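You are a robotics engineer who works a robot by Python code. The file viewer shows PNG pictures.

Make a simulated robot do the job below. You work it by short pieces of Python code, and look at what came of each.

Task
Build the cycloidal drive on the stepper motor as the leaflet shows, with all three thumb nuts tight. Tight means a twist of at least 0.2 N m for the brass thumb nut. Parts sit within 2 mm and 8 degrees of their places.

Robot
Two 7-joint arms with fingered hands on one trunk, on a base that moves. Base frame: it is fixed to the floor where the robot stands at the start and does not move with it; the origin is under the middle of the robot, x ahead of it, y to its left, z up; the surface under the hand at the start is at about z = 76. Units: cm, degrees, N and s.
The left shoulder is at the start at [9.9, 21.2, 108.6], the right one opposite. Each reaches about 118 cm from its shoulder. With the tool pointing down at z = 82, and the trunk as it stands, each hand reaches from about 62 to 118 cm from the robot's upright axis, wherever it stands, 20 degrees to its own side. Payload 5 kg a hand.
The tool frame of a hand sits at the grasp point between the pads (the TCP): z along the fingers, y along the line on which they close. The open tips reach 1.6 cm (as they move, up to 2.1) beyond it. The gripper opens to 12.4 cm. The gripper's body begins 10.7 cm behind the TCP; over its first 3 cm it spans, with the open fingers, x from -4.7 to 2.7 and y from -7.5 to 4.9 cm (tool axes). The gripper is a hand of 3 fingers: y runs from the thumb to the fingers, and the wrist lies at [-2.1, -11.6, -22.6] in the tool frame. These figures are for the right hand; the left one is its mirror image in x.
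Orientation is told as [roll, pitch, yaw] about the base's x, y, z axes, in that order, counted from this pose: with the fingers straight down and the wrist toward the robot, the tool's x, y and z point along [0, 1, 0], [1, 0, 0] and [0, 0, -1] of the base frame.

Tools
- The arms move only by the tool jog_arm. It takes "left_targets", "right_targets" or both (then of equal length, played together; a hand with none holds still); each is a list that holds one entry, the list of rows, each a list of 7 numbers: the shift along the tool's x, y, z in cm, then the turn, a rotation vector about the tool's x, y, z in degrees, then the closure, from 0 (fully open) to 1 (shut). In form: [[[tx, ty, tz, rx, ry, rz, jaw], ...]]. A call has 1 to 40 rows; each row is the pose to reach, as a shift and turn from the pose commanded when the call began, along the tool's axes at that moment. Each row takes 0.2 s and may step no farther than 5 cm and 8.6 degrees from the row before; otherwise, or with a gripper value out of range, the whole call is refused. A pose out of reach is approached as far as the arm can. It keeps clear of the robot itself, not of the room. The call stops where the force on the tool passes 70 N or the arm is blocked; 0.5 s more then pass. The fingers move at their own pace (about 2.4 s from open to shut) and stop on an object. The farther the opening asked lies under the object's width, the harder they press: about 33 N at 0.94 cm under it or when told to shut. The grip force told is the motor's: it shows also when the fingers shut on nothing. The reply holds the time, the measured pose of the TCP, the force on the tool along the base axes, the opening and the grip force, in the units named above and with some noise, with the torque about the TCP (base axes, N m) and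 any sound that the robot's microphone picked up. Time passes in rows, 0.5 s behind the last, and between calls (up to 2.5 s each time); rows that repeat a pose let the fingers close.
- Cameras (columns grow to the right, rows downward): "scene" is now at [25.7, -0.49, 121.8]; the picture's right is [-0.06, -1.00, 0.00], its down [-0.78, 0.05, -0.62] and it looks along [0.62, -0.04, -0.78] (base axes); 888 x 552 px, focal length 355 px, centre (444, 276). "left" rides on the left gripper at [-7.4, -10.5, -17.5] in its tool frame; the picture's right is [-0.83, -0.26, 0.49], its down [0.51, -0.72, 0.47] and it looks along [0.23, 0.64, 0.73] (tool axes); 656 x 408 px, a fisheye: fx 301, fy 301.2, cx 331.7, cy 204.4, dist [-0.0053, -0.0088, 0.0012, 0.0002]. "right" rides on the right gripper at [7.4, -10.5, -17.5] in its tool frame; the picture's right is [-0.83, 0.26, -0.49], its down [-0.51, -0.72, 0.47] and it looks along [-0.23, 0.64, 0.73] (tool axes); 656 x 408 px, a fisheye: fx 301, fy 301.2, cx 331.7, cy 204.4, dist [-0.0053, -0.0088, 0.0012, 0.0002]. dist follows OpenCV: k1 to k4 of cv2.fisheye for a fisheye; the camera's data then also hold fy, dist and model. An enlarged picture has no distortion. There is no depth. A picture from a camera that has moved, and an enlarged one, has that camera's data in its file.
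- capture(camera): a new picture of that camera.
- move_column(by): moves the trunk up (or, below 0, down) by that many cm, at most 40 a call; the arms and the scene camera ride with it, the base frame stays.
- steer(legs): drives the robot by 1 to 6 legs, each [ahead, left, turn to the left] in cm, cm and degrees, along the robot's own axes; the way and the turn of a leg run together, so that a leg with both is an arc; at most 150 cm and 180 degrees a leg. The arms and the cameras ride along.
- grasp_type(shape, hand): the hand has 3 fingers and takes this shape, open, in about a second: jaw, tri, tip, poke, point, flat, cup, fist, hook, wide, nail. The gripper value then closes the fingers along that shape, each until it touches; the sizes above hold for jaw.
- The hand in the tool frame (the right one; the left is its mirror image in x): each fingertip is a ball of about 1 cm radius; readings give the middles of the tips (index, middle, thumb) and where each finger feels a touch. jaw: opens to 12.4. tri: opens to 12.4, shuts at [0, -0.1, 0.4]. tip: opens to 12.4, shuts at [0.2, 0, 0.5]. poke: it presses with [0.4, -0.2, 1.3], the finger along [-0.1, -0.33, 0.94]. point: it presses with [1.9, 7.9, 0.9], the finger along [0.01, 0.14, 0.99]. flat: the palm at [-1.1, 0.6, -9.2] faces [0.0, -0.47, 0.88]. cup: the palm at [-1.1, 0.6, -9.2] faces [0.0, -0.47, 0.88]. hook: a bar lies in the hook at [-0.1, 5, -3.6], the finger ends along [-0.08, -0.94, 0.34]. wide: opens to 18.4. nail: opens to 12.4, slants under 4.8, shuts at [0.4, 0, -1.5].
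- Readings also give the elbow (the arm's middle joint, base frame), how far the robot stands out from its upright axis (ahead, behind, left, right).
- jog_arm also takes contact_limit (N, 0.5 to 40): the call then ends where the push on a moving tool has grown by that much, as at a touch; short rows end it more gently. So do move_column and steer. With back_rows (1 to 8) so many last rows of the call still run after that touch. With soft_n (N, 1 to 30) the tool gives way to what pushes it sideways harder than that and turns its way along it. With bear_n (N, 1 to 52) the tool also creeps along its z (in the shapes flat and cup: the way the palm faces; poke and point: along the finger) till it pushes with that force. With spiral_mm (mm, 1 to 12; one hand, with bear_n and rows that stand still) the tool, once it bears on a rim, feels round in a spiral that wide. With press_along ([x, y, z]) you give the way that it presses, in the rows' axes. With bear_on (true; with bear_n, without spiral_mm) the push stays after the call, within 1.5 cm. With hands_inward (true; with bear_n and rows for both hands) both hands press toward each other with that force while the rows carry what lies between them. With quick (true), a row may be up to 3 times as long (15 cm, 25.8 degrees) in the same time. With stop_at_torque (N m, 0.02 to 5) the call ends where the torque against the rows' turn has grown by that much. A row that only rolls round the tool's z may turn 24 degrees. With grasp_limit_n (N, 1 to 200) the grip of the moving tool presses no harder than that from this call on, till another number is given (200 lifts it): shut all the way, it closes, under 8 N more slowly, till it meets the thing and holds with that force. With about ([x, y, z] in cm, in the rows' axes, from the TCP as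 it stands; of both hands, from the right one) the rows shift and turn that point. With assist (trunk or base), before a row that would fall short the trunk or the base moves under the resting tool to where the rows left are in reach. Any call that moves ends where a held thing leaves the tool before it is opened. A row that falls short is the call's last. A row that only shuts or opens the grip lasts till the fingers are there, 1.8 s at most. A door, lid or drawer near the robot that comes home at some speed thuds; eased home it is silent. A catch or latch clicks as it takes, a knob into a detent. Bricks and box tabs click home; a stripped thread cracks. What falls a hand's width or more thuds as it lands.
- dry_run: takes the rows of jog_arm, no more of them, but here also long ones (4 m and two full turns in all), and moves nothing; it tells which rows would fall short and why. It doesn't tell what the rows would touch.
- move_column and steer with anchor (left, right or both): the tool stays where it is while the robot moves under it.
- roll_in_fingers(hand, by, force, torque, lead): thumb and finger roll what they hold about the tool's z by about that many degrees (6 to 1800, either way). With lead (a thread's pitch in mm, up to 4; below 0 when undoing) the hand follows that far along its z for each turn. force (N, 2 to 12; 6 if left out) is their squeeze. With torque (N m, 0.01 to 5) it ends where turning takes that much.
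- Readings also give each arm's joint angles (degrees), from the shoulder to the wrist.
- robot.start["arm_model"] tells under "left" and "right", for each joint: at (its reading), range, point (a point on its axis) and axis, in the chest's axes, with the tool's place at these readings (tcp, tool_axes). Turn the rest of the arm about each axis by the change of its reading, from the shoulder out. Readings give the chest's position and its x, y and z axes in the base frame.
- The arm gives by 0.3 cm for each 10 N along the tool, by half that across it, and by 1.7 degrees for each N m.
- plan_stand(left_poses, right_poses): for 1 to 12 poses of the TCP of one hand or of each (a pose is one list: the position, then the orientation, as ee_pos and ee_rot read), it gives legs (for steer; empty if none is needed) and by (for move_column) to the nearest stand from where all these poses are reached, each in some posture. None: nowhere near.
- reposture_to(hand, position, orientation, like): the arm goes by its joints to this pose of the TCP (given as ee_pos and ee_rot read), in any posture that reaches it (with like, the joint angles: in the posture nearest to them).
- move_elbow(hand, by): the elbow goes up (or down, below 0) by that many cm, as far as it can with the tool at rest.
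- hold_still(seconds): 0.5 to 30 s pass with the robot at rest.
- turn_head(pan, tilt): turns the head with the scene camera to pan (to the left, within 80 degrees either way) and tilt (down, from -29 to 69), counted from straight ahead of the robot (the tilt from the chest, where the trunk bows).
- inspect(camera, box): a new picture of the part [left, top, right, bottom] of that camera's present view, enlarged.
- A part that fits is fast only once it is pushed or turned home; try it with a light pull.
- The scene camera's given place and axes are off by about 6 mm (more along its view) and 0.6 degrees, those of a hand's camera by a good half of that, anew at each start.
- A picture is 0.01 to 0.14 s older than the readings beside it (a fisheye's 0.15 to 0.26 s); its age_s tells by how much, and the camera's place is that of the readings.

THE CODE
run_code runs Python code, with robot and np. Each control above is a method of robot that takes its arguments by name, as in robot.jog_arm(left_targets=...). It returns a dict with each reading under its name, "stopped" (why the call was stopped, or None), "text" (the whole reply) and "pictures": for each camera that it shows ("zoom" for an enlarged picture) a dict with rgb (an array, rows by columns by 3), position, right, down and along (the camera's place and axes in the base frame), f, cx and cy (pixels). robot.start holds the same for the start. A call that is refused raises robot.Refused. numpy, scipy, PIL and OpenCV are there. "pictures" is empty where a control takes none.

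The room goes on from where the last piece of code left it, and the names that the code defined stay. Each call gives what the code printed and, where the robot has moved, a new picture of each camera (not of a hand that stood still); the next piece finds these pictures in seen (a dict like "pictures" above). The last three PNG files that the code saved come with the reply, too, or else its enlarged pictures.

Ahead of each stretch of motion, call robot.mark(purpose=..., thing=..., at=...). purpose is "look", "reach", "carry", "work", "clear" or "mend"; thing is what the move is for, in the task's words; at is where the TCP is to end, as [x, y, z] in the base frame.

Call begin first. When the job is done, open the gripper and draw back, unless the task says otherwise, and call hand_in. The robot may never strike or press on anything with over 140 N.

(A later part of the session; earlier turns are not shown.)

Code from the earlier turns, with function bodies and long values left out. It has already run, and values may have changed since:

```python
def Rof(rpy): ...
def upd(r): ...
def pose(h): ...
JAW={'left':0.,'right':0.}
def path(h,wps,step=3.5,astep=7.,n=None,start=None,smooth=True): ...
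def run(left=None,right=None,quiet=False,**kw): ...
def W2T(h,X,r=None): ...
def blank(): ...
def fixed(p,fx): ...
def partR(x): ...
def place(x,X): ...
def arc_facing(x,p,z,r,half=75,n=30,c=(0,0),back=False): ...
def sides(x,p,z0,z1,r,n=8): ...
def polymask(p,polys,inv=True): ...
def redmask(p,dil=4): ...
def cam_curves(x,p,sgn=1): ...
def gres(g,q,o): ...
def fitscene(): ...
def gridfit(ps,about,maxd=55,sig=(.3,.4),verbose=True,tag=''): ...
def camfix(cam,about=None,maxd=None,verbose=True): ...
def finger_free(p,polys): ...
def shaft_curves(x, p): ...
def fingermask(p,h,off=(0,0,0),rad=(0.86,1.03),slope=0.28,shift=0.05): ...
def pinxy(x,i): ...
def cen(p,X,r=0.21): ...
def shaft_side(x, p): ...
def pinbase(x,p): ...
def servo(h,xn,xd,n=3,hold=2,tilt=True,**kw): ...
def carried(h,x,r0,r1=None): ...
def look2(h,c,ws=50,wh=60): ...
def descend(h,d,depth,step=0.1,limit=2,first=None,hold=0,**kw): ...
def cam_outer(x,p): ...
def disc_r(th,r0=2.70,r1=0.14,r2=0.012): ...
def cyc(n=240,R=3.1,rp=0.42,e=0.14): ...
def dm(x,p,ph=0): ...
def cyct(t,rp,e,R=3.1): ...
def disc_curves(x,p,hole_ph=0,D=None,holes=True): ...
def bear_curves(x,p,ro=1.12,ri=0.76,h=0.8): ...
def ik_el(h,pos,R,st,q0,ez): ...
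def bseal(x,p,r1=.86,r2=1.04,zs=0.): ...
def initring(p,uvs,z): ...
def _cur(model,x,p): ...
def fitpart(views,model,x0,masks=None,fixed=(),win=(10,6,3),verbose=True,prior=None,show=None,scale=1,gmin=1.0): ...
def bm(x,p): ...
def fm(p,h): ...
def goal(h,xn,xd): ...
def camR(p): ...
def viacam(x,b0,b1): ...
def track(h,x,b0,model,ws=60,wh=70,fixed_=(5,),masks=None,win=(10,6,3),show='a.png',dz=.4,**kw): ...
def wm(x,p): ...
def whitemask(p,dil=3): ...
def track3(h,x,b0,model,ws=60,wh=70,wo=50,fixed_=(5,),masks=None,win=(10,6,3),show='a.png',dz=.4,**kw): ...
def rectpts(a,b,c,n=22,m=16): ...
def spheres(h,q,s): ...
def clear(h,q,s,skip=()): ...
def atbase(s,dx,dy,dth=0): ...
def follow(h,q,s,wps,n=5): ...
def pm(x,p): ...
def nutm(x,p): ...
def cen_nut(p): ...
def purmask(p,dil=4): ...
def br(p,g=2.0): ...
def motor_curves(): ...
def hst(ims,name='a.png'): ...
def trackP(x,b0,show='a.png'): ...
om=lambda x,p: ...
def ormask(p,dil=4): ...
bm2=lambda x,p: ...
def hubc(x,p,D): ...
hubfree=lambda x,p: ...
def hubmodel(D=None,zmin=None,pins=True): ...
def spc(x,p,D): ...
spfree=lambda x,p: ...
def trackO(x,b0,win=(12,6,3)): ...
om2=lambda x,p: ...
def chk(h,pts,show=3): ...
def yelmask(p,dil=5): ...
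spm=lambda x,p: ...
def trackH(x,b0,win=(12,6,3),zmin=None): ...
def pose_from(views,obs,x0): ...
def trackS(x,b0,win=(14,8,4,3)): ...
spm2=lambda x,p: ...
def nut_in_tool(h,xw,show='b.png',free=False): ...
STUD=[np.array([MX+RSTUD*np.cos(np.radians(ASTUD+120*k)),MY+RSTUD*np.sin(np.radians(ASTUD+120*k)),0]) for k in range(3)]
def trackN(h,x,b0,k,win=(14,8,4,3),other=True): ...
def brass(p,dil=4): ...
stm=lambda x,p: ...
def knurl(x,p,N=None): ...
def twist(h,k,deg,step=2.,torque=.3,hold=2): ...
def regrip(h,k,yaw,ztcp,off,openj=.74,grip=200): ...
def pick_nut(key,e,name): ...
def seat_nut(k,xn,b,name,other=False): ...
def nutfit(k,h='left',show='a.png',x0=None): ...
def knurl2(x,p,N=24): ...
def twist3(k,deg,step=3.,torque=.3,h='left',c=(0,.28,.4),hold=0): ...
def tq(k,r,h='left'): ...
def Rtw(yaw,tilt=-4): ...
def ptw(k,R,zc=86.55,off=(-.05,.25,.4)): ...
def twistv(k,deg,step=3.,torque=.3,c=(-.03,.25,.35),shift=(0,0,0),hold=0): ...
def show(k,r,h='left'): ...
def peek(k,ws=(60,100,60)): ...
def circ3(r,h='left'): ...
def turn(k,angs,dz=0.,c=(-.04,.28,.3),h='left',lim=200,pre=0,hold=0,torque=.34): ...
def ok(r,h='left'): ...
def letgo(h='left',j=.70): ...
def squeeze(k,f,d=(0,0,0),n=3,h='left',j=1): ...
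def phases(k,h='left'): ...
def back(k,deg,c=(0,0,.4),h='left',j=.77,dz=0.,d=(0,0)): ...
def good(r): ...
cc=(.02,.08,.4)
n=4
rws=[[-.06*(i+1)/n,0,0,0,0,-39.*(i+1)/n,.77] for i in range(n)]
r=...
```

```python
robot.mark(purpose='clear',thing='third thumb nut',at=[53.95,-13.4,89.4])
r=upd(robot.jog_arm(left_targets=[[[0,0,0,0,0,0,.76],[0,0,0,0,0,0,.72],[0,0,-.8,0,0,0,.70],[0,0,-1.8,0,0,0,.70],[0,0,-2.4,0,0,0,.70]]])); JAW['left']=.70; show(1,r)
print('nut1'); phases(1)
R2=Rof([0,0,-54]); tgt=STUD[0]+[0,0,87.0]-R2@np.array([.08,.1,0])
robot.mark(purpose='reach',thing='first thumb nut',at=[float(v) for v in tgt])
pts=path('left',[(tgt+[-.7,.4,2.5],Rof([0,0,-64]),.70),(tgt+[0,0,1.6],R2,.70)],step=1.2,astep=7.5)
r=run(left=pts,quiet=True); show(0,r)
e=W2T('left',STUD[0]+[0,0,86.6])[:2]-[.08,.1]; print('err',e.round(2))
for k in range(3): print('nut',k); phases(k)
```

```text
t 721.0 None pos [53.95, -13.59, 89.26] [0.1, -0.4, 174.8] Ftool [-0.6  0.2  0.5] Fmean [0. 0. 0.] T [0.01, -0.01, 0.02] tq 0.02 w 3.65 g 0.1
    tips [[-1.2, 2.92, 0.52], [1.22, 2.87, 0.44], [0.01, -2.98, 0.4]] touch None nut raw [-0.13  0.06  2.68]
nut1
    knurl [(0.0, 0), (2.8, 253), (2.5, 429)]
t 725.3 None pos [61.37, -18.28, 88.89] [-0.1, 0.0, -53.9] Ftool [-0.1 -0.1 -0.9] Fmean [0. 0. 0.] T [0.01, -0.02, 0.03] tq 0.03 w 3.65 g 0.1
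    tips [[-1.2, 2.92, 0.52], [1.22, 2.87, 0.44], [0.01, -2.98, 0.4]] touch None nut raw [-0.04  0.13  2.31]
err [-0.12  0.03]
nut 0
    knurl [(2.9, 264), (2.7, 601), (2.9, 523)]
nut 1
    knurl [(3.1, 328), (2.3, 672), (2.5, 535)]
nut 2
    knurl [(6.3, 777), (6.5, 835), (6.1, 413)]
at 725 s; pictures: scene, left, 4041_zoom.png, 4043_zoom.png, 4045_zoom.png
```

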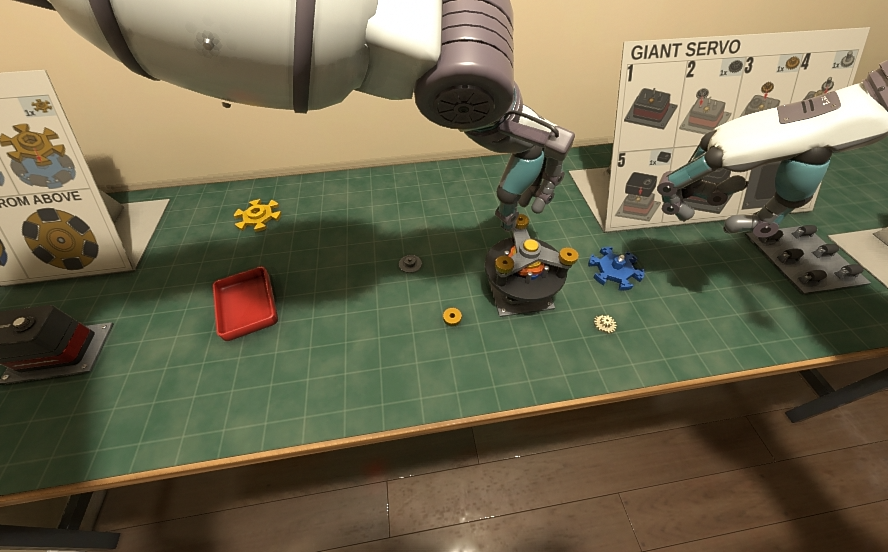

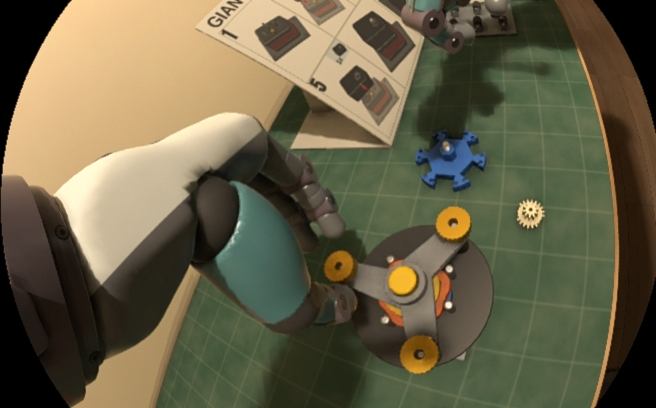

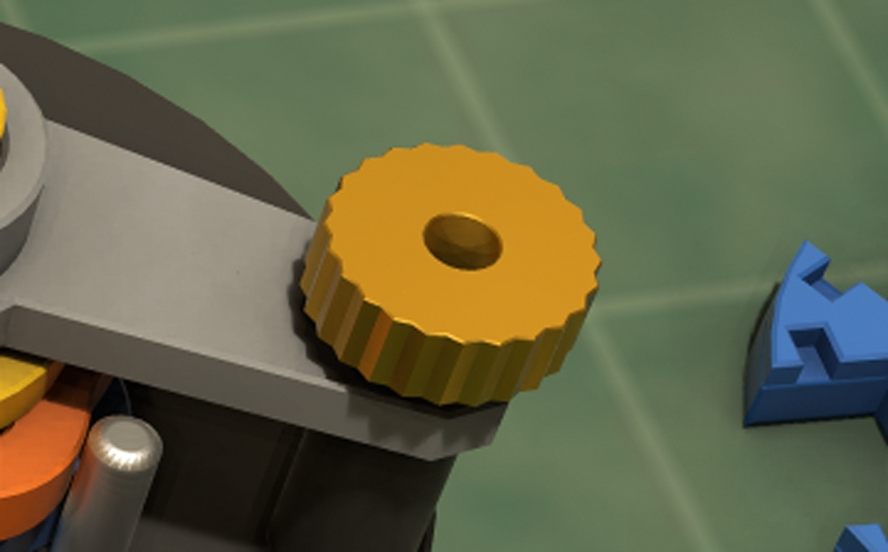

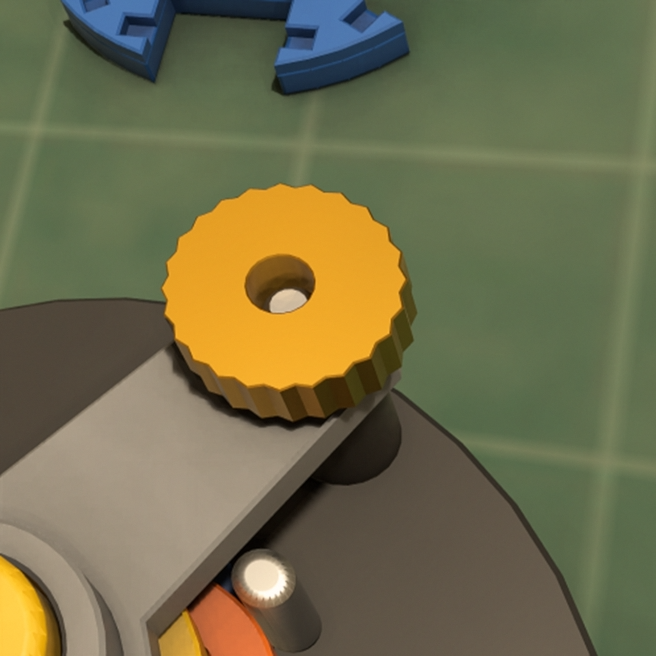

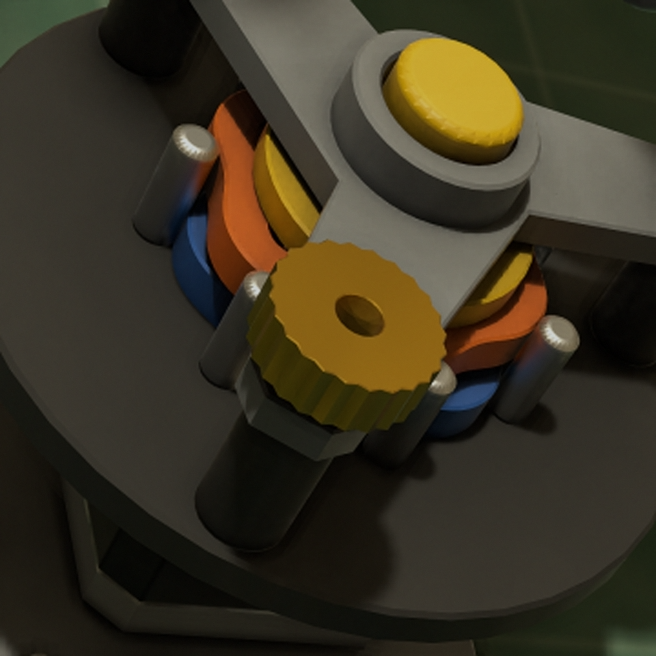

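```python
dz=1.82; a_=(-.08,.0)
r=upd(robot.jog_arm(left_targets=[[[a_[0]/2,a_[1]/2,dz*.5,0,0,0,.72],[*a_,dz*.88,0,0,0,.74],[*a_,dz,0,0,0,.77]]+[[*a_,dz,0,0,0,1]]*4],grasp_limit_n=6)); JAW['left']=1
show(0,r); print(circ3(r))
robot.mark(purpose='work',thing='first thumb nut: check that it is tight',at=[61.3,-18.3,87.0])
cc=(.05,.1,.4); ez=float(np.clip(pose('left')[0][2]-86.98,-.15,.15))
if good(r) and np.linalg.norm(circ3(r)[0]-cc[:2])<.3:
    r=turn(0,[2,4,6],c=cc,lim=12,dz=ez)
    if good(r): r=turn(0,[2,4,6],c=cc,lim=17)
    if good(r): r=turn(0,[2,4,6],c=cc,lim=21); phases(0)
    if good(r): r=turn(0,[2.5,5,7],c=cc,lim=23,torque=max(.04,.3-tq(0,r))); phases(0)
peek(0)
```

```text
t 727.9 None pos [61.39, -18.16, 86.91] [0.0, 0.0, -53.9] Ftool [1.2 0.9 0.2] Fmean [0.8 1.5 0.2] T [0.03, -0.04, 0.0] tq -0.004 w 1.87 g 4.4
    tips [[-1.29, 1.92, 0.53], [1.18, 1.76, 0.47], [-0.01, -1.91, 0.28]] touch [[-0.79, 1.11, 0.54], [0.64, 1.11, 0.5], [-0.18, -1.03, 0.29]] nut raw [-0.13  0.21  0.33]
(array([-0.16,  0.17]), np.float64(2.083296924370457))
t 729.0 None pos [61.39, -18.16, 86.88] [0.1, -0.2, -59.6] Ftool [3.  3.  0.8] Fmean [0. 0. 0.] T [-0.03, 0.0, 0.07] tq 0.06 w 1.84 g 11.7
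    tips [[-1.29, 1.92, 0.53], [1.21, 1.58, 0.39], [-0.16, -1.84, 0.28]] touch [[-0.87, 1.17, 0.51], [0.83, 1.12, 0.35], [-0.1, -1.03, 0.26]] nut raw [-0.11  0.23  0.3 ]
    circle [-0.25  0.18] 2.02
t 730.1 None pos [61.37, -18.14, 86.9] [0.2, -0.2, -65.6] Ftool [2.7 1.6 0.4] Fmean [0. 0. 0.] T [-0.06, -0.03, 0.11] tq 0.102 w 1.67 g 16.8
    tips [[-1.18, 1.9, 0.51], [1.31, 1.54, 0.43], [-0.12, -1.72, 0.34]] touch [[-0.8, 1.37, 0.47], [0.83, 1.1, 0.44], [-0.07, -0.9, 0.3]] nut raw [-0.08  0.26  0.32]
    circle [-0.15  0.24] 1.96
t 731.0 None pos [61.4, -18.13, 86.89] [0.4, 0.0, -71.4] Ftool [ 3.3  0.3 -0.4] Fmean [0. 0. 0.] T [-0.05, -0.03, 0.19] tq 0.181 w 1.67 g 20.9
    tips [[-1.18, 1.9, 0.51], [1.33, 1.53, 0.39], [-0.22, -1.64, 0.32]] touch [[-0.81, 1.35, 0.51], [0.79, 1.08, 0.39], [-0.1, -0.87, 0.29]] nut raw [-0.08  0.27  0.31]
    circle [-0.14  0.28] 1.92
    knurl [(1.9, 288), (1.9, 334), (2.2, 278)]
t 732.1 None pos [61.63, -18.12, 86.89] [0.2, 0.1, -78.6] Ftool [6.7 0.2 0. ] Fmean [0. 0. 0.] T [0.0, -0.02, 0.19] tq 0.173 w 1.66 g 22.9
    tips [[-1.18, 1.9, 0.51], [1.35, 1.4, 0.49], [0.18, -1.57, 0.19]] touch [[-0.89, 1.33, 0.54], [0.84, 0.99, 0.46], [0.08, -0.87, 0.18]] nut raw [-0.28  0.24  0.31]
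    circle [-0.18  0.29] 1.89
    knurl [(1.1, 331), (1.2, 344), (2.5, 256)]
at 732 s; pictures: scene, left, a.png
```

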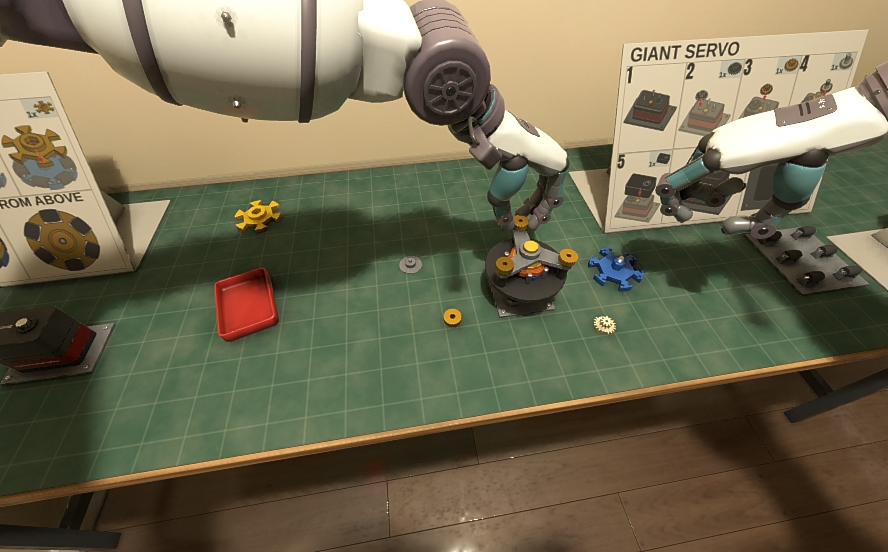

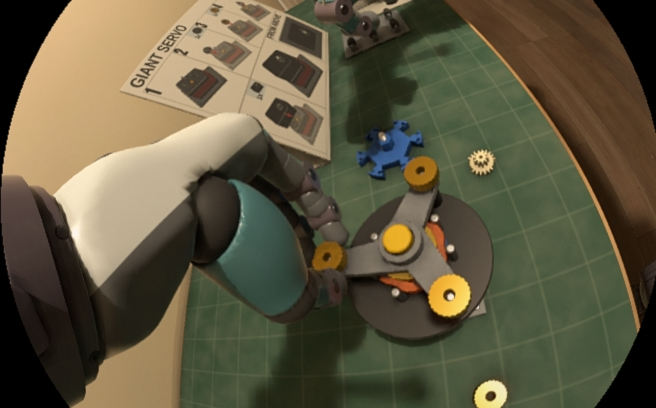

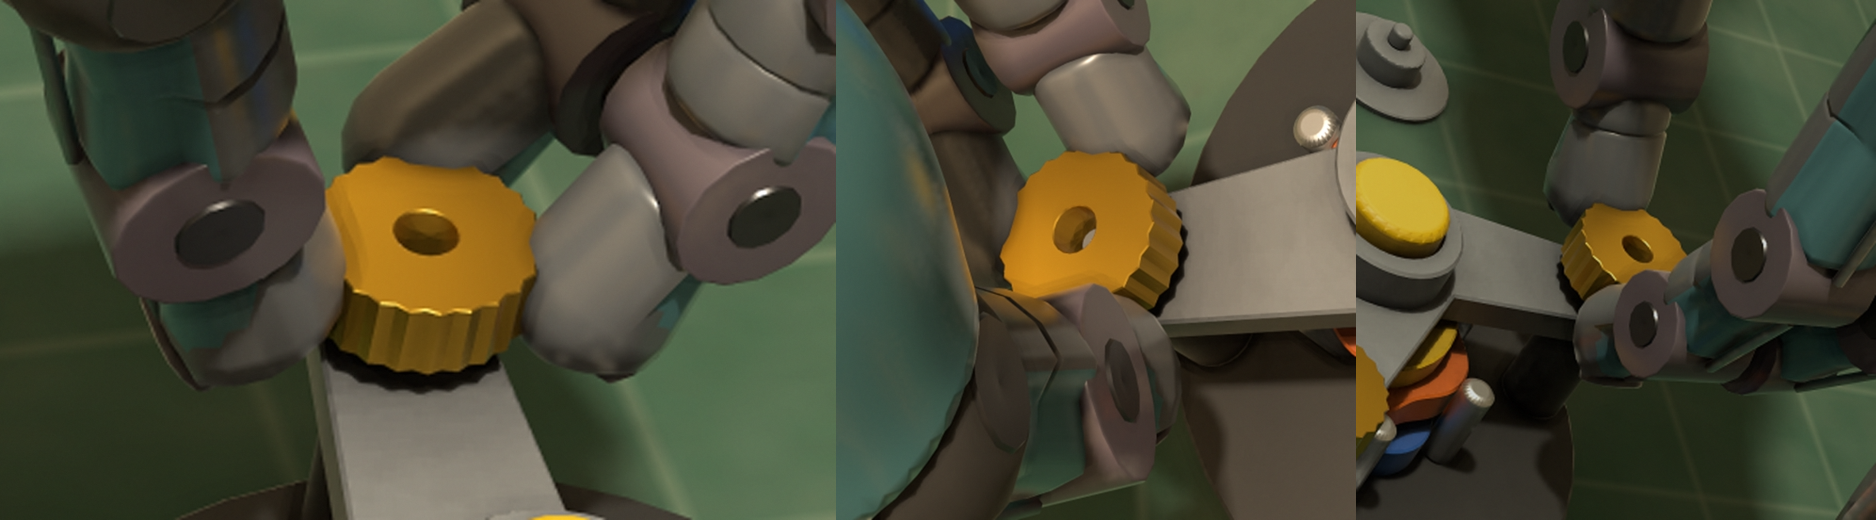

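```python
r=back(0,25,c=cc,dz=-.08,d=(-.25,.05)); phases(0)
r=squeeze(0,6,n=4)
cc=(.15,.12,.4)
r=turn(0,[2,4,6],c=cc,lim=12)
if good(r): r=turn(0,[2,4,6],c=cc,lim=17)
if good(r): r=turn(0,[2,4,6],c=cc,lim=21); phases(0)
if good(r): r=turn(0,[2,4,6],c=cc,lim=23,torque=max(.04,.3-tq(0,r))); phases(0)
peek(0)
```

```text
t 735.3 None pos [61.09, -18.36, 87.25] [0.1, -0.3, -53.4] Ftool [ 0.3  0.4 -0.2] Fmean [0. 0. 0.] T [-0.01, 0.05, -0.03] tq -0.03 w 2.96 g 0.0
    tips [[-1.19, 2.35, 0.48], [1.2, 2.42, 0.44], [0.0, -2.5, 0.29]] touch None nut raw [0.22 0.23 0.67]
    knurl [(2.6, 274), (2.4, 657), (2.6, 515)]
t 737.1 None pos [61.02, -18.25, 87.15] [0.0, -0.2, -53.5] Ftool [-1.7  2.1  0.6] Fmean [-0.4  1.3  0.1] T [-0.04, 0.02, -0.05] tq -0.039 w 1.84 g 5.4
    tips [[-1.11, 1.71, 0.49], [1.19, 2.13, 0.49], [0.08, -1.83, 0.3]] touch [[-0.61, 1.24, 0.49], [0.83, 1.48, 0.41], [0.2, -0.9, 0.31]] nut raw [0.22 0.36 0.57]
    circle [0.35 0.23] 2.08
t 738.2 None pos [61.05, -18.22, 87.12] [0.5, 0.0, -59.9] Ftool [-1.7 -0.3 -0.5] Fmean [0. 0. 0.] T [-0.05, 0.0, 0.05] tq 0.055 w 1.8 g 11.9
    tips [[-1.3, 1.59, 0.48], [1.15, 1.96, 0.47], [-0.06, -1.72, 0.27]] touch [[-0.71, 1.06, 0.5], [0.79, 1.42, 0.38], [0.11, -0.91, 0.32]] nut raw [0.21 0.35 0.54]
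    circle [0.16 0.25] 1.98
t 739.1 None pos [61.04, -18.24, 87.13] [0.5, -0.1, -65.3] Ftool [-0.6  1.6 -0.2] Fmean [0. 0. 0.] T [-0.04, 0.0, 0.09] tq 0.096 w 1.62 g 17.0
    tips [[-1.22, 1.64, 0.5], [1.15, 1.96, 0.47], [-0.18, -1.61, 0.27]] touch [[-0.62, 1.16, 0.5], [1.03, 1.36, 0.39], [-0.03, -0.88, 0.31]] nut raw [0.26 0.31 0.55]
    circle [0.17 0.29] 1.93
t 740.0 None pos [60.92, -18.2, 87.03] [0.5, 0.0, -71.7] Ftool [-1.6  1.1 -0.1] Fmean [0. 0. 0.] T [-0.03, -0.04, 0.12] tq 0.13 w 1.58 g 21.5
    tips [[-1.19, 1.33, 0.48], [1.15, 1.96, 0.47], [-0.18, -1.61, 0.27]] touch [[-0.62, 1.05, 0.54], [0.91, 1.36, 0.36], [-0.01, -0.85, 0.33]] nut raw [0.39 0.35 0.45]
    circle [0.36 0.22] 1.91
    knurl [(2.3, 221), (2.3, 194), (2.0, 198)]
t 740.9 None pos [60.9, -18.21, 87.14] [0.2, -0.2, -77.7] Ftool [-4.5  1.2 -0.4] Fmean [0. 0. 0.] T [-0.04, -0.03, 0.1] tq 0.119 w 1.55 g 23.1
    tips [[-1.19, 1.33, 0.48], [1.36, 2.03, 0.39], [-0.15, -1.53, 0.26]] touch [[-0.64, 1.07, 0.52], [1.04, 1.47, 0.38], [-0.12, -0.74, 0.26]] nut raw [0.45 0.3  0.56]
    circle [0.46 0.31] 1.94
    knurl [(2.0, 261), (2.9, 131), (1.8, 171)]
at 741 s; pictures: scene, left, a.png
```

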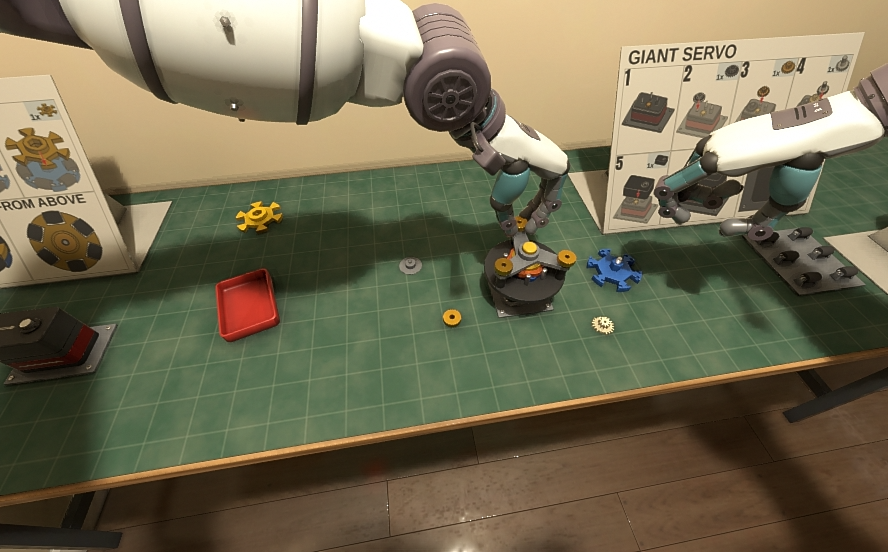

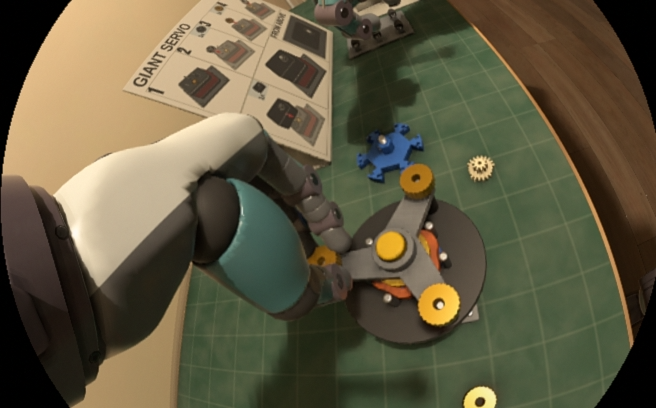

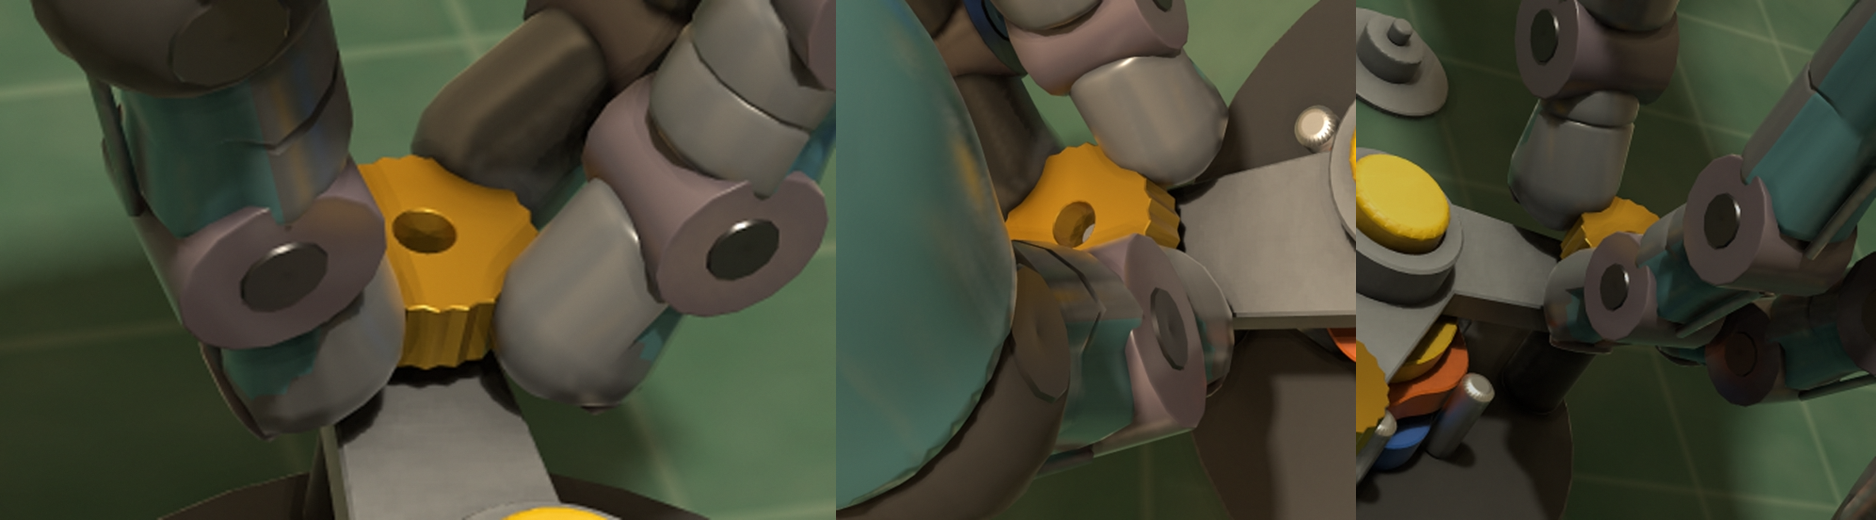

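```python
r=back(0,23,c=cc,dz=.14,d=(.12,.08)); phases(0)
```

```text
t 743.5 None pos [61.24, -18.19, 87.07] [0.1, -0.1, -54.5] Ftool [-0.  -0.3  0.2] Fmean [0. 0. 0.] T [0.02, 0.0, -0.02] tq -0.02 w 3.05 g 0.1
    tips [[-1.19, 2.39, 0.49], [1.2, 2.41, 0.52], [0.0, -2.42, 0.32]] touch None nut raw [0.01 0.28 0.49]
    knurl [(2.1, 341), (2.1, 649), (2.3, 516)]
at 744 s; pictures: scene, left, 4194_zoom.png, 4196_zoom.png, 4198_zoom.png
```

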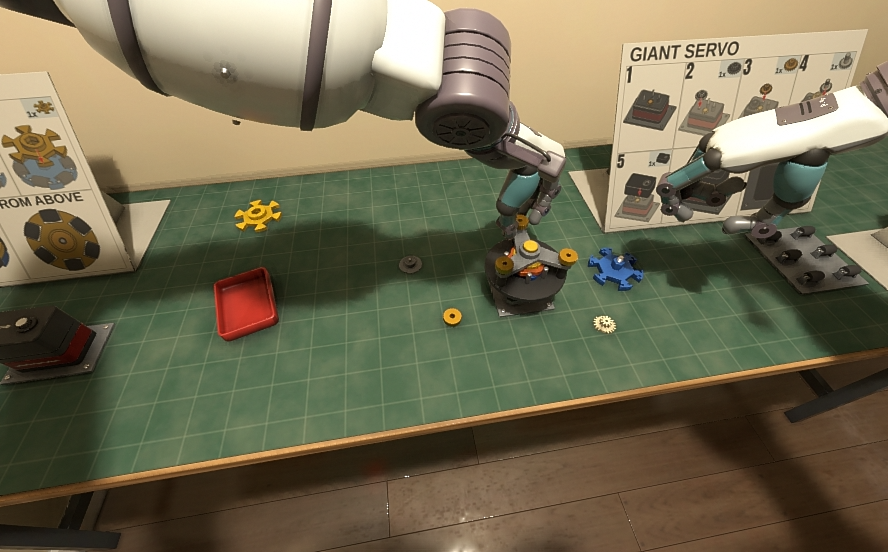

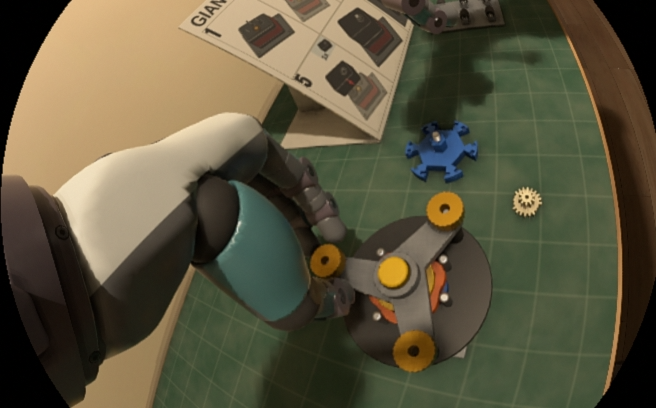

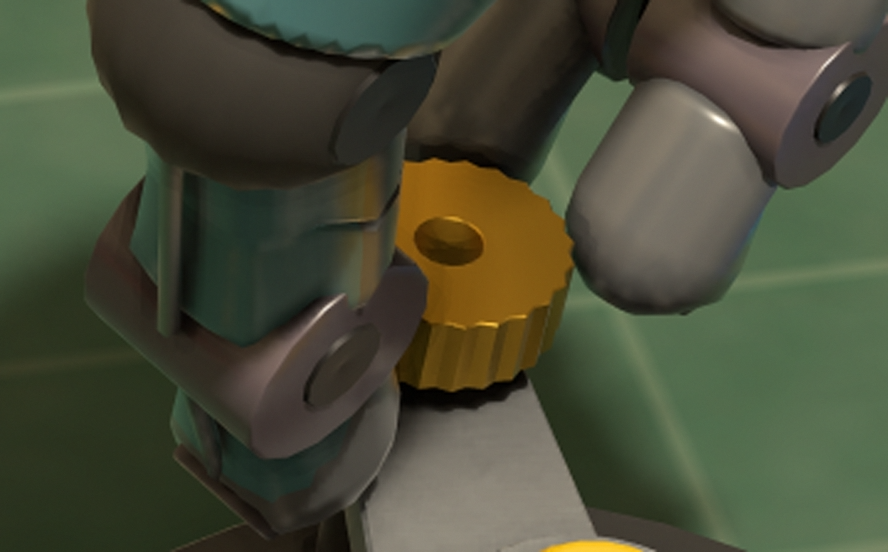

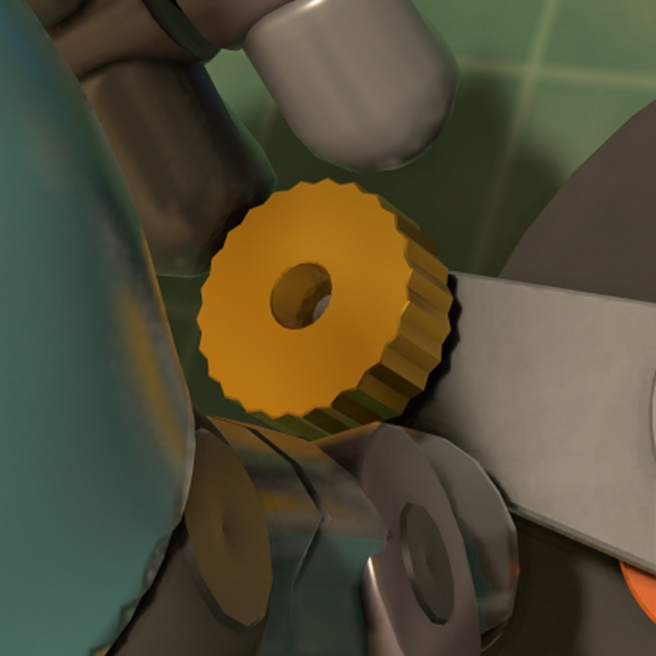

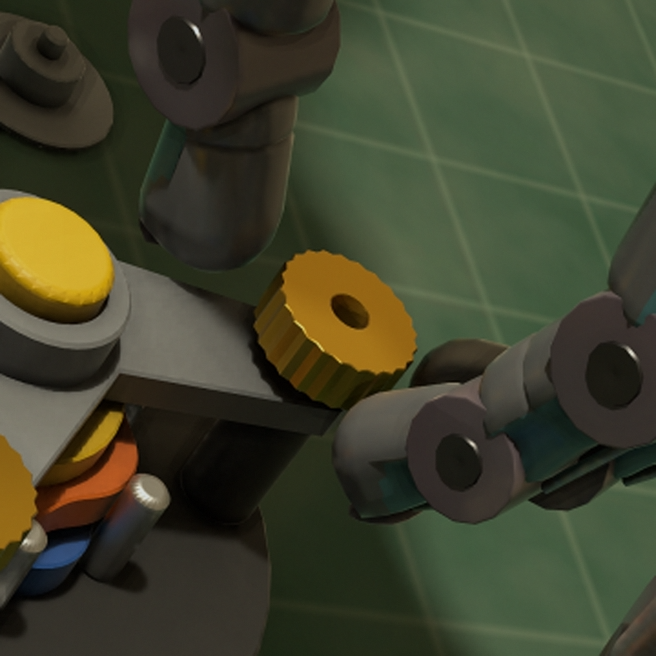

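```python
r=squeeze(0,6,d=(0,.08,.06),n=4)
cc=(.06,.2,.4)
r=turn(0,[2,4,6],c=cc,lim=12)
if good(r): r=turn(0,[2,4,6],c=cc,lim=17)
if good(r): r=turn(0,[2,4,6],c=cc,lim=21); phases(0)
if good(r): r=turn(0,[2,4,6],c=cc,lim=23,torque=max(.04,.3-tq(0,r))); phases(0)
peek(0)
```

```text
t 745.4 None pos [60.91, -18.36, 87.25] [0.1, -0.3, -54.8] Ftool [ -5.8 -11.9 -26.5] Fmean [-4.  -1.3 -7.1] T [-0.31, 0.42, 0.12] tq 0.094 w 1.17 g 6.0
    tips [[-1.36, 0.86, 0.55], [1.27, 1.93, 0.4], [-0.14, -1.51, 0.26]] touch [[-0.78, 0.74, 0.47], [0.86, 1.34, 0.35], [0.16, -0.79, 0.32]] nut raw [0.38 0.33 0.67]
    circle [0.41 0.27] 1.87
t 746.5 None pos [60.9, -18.37, 87.25] [0.2, 0.0, -60.7] Ftool [-12.5 -18.6 -27.4] Fmean [0. 0. 0.] T [-0.18, 0.71, 0.06] tq 0.017 w 0.84 g 12.2
    tips [[-1.21, 0.43, 0.37], [1.26, 1.77, 0.44], [-0.43, -1.16, 0.32]] touch [[-0.78, 0.27, 0.4], [1.11, 1.41, 0.39], [-0.08, -0.7, 0.31]] nut raw [0.42 0.29 0.67]
    circle [0.48 0.27] 1.69
at 746 s; pictures: scene, left, a.png
```

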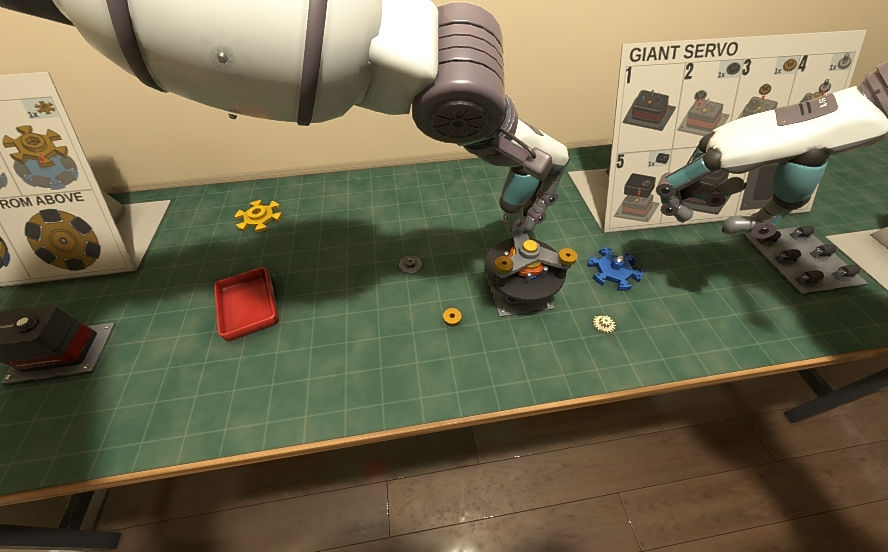

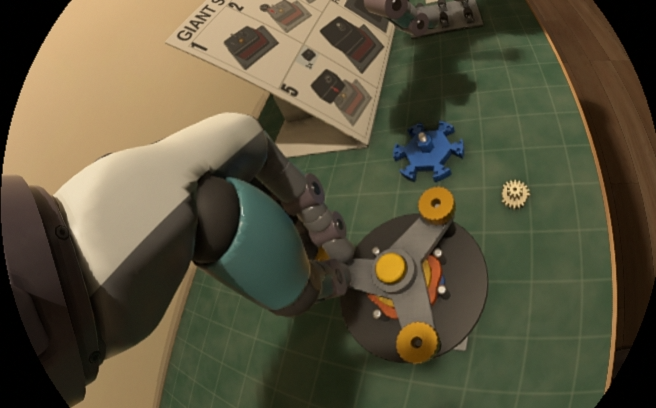

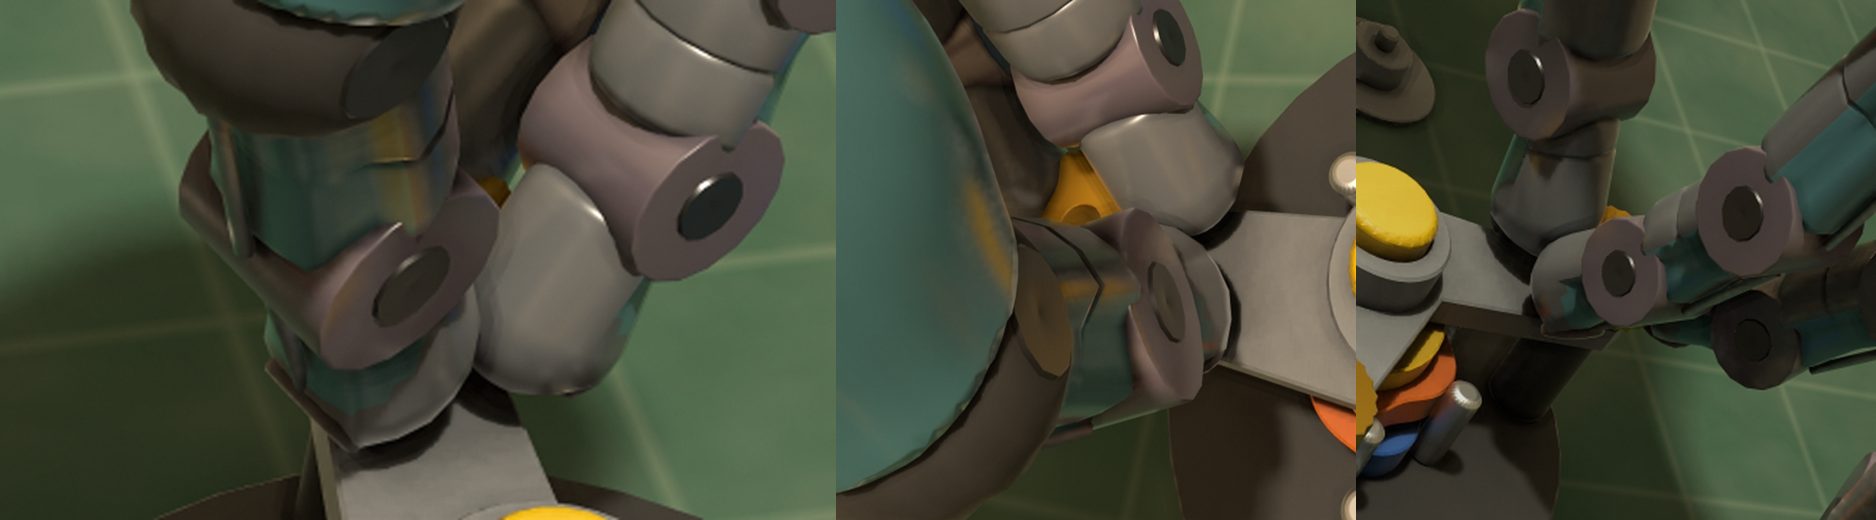

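```python
robot.mark(purpose='mend',thing='first thumb nut: free the slipped fingers',at=[61.3,-18.25,87.1])
r=upd(robot.jog_arm(left_targets=[[[0,0,-.1,0,0,0,.8],[0,0,-.1,0,0,0,.74]]])); JAW['left']=.74; show(0,r)
x,vs=nutfit(0)
```

```text
t 748.6 None pos [61.22, -18.44, 86.94] [0.1, 0.0, -60.7] Ftool [0.1 0.8 0. ] Fmean [0. 0. 0.] T [0.01, 0.03, 0.01] tq 0.011 w 3.14 g 0.0
    tips [[-1.29, 2.55, 0.44], [1.13, 2.69, 0.52], [-0.07, -2.61, 0.42]] touch None nut raw [0.18 0.07 0.36]
fit [(61.41), (-18.412), (87.021), (0.0), (0.0), (0.0), (1.22), (0.348), (0.89)] n [87, 110, 114] med 0.85 sd [0. 0. 0.]
in tool [ 0.12  0.49 -0.07] raw [ 0.18  0.07 -0.08] knurl [(4.8, 536), (4.8, 668), (5.0, 512)]
at 749 s; pictures: scene, left, a.png
```

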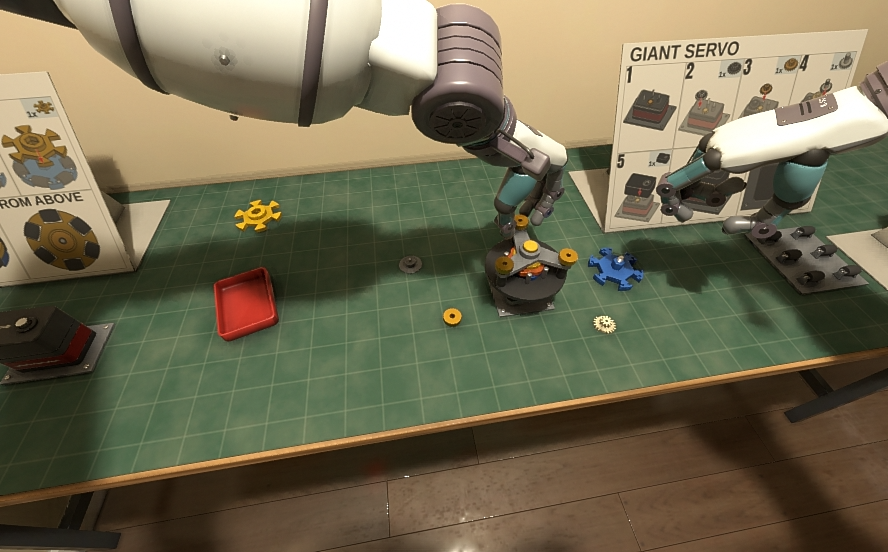

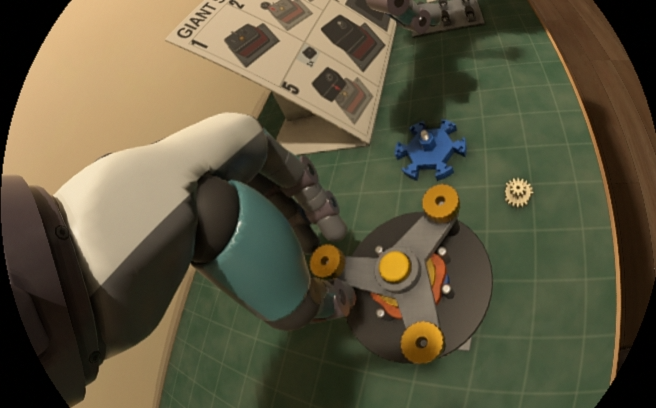

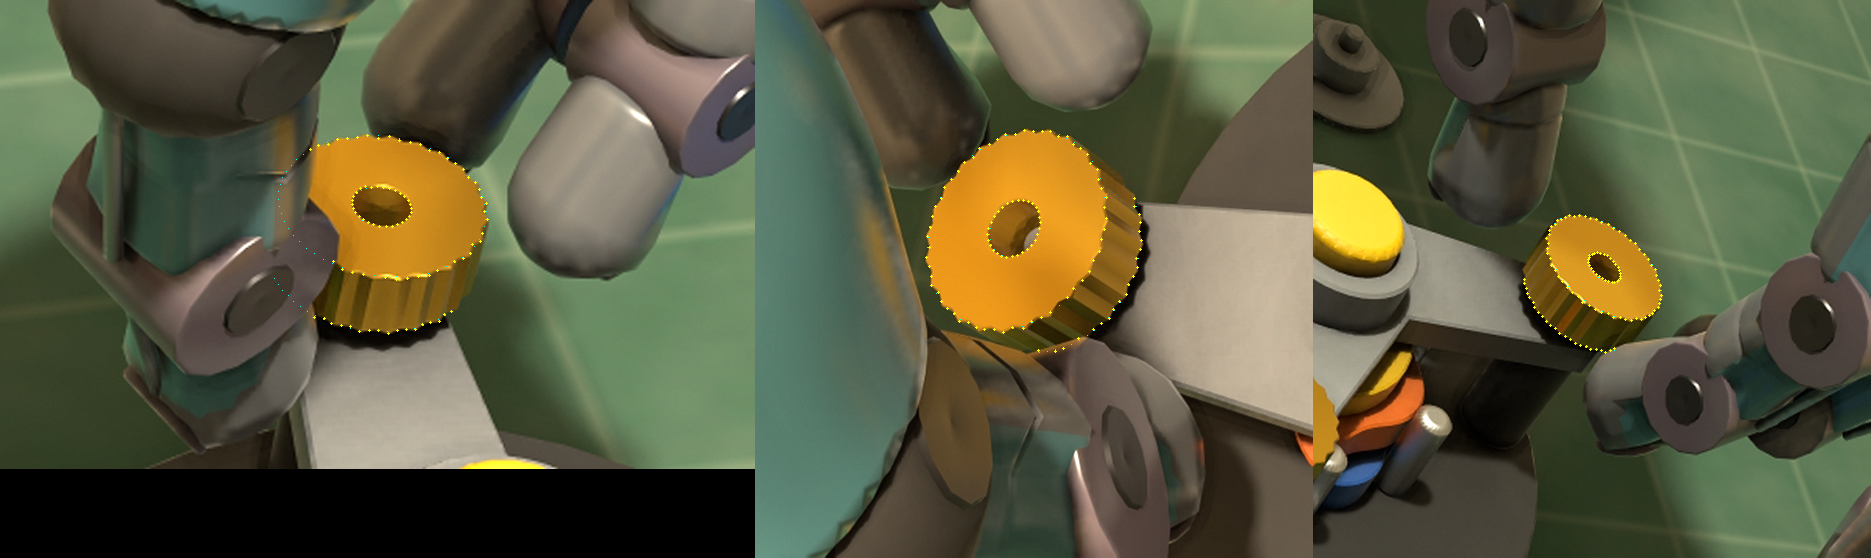

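```python
robot.mark(purpose='work',thing='first thumb nut: tighten',at=[61.3,-18.3,87.0])
r=upd(robot.jog_arm(left_targets=[[[.04,0,-.02,0,0,-4,.76],[.08,0,-.04,0,0,-8,.78]]+[[.08,0,-.04,0,0,-8,1]]*4],about=[.15,.1,.4],grasp_limit_n=6)); JAW['left']=1
show(0,r); print(circ3(r))
cc=(.08,.12,.4)
if good(r) and circ3(r)[1]>1.95: 
    r=turn(0,[2,4,6],c=cc,lim=12)
    if good(r): r=turn(0,[2,4,6],c=cc,lim=17)
    if good(r): r=turn(0,[2,4,6],c=cc,lim=21); phases(0)
    if good(r): r=turn(0,[2,4,6],c=cc,lim=23,torque=max(.04,.3-tq(0,r))); phases(0)
if not good(r):
    r=upd(robot.jog_arm(left_targets=[[[0,0,0,0,0,0,.8],[0,0,0,0,0,0,.76]]])); JAW['left']=.76; show(0,r); phases(0)
peek(0)
```

```text
t 751.1 None pos [61.31, -18.33, 87.06] [0.0, 0.0, -53.1] Ftool [ 0.1 -0.5 -0.5] Fmean [ 0.3 -0.1 -1.1] T [0.03, 0.05, 0.02] tq 0.02 w 1.42 g 4.1
    tips [[-1.15, 1.51, 0.39], [1.21, 1.47, 0.31], [-0.05, -1.64, 0.3]] touch [[-0.82, 1.1, 0.35], [0.89, 1.11, 0.37], [0.01, -1.05, 0.32]] nut raw [0.03 0.12 0.48]
(array([0.01, 0.15]), np.float64(1.787967837419229))
t 752.6 None pos [61.31, -18.35, 87.02] [0.0, 0.0, -53.1] Ftool [0.5 0.2 0.3] Fmean [ 0.2 -0.1 -0.2] T [-0.02, -0.02, -0.05] tq -0.05 w 2.65 g 0.0
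    tips [[-1.22, 2.41, 0.4], [1.19, 2.39, 0.52], [-0.02, -2.46, 0.43]] touch None nut raw [0.04 0.11 0.44]
    knurl [(4.9, 283), (4.8, 639), (5.0, 496)]
at 753 s; pictures: scene, left, a.png
```

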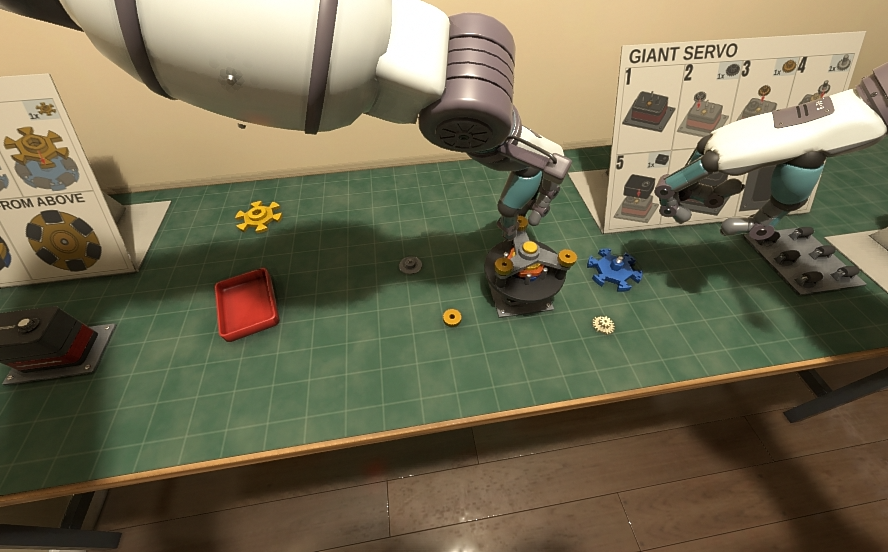

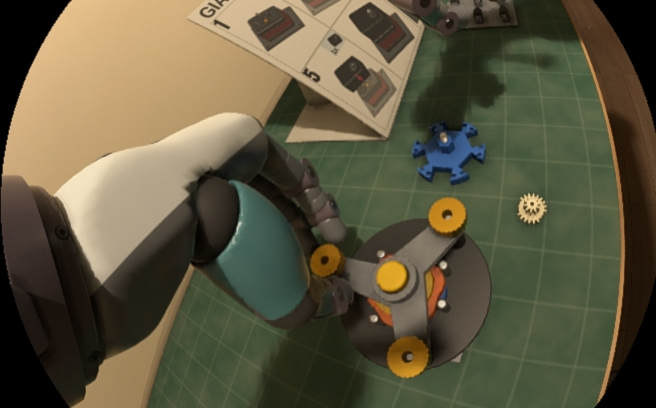

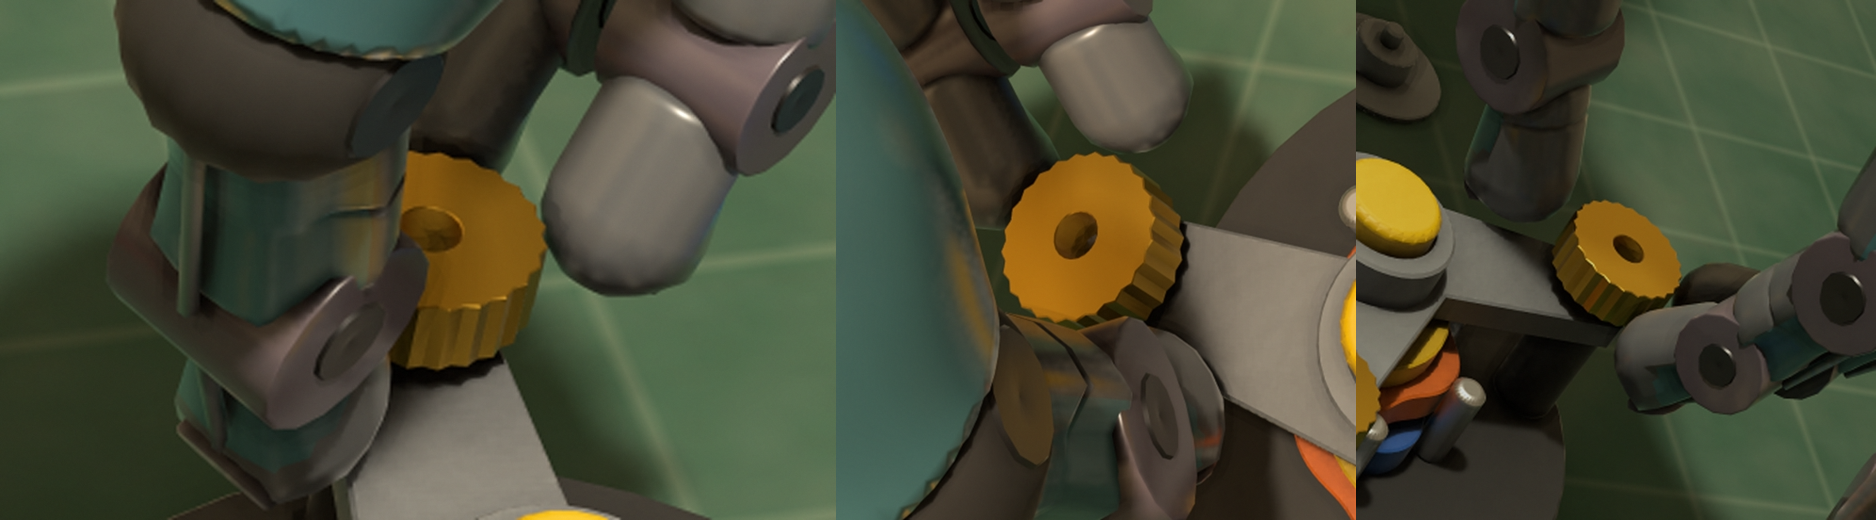

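```python
r=squeeze(0,4,n=4)
cc=(.06,.11,.4)
if good(r) and circ3(r)[1]>1.95: 
    r=turn(0,[1.5,3,4],c=cc,lim=8)
    if good(r): r=turn(0,[1.5,3,4],c=cc,lim=12)
    if good(r): r=turn(0,[2,4,5],c=cc,lim=17)
    if good(r): r=turn(0,[2,4,6],c=cc,lim=21); phases(0)
    if good(r): r=turn(0,[2,4,6],c=cc,lim=23,torque=max(.04,.3-tq(0,r))); phases(0)
peek(0)
```

```text
t 754.3 None pos [61.31, -18.33, 87.08] [0.0, 0.0, -53.0] Ftool [ 0.9 -1.1 -0.1] Fmean [-0.  -0.2 -1.1] T [-0.01, -0.03, -0.03] tq -0.031 w 1.39 g 2.8
    tips [[-1.26, 1.49, 0.39], [1.18, 1.62, 0.4], [-0.17, -1.58, 0.37]] touch [None, [0.74, 1.22, 0.42], [-0.1, -0.97, 0.38]] nut raw [0.03 0.13 0.5 ]
    circle [0.03 0.22] 1.81
at 754 s; pictures: scene, left, a.png
```

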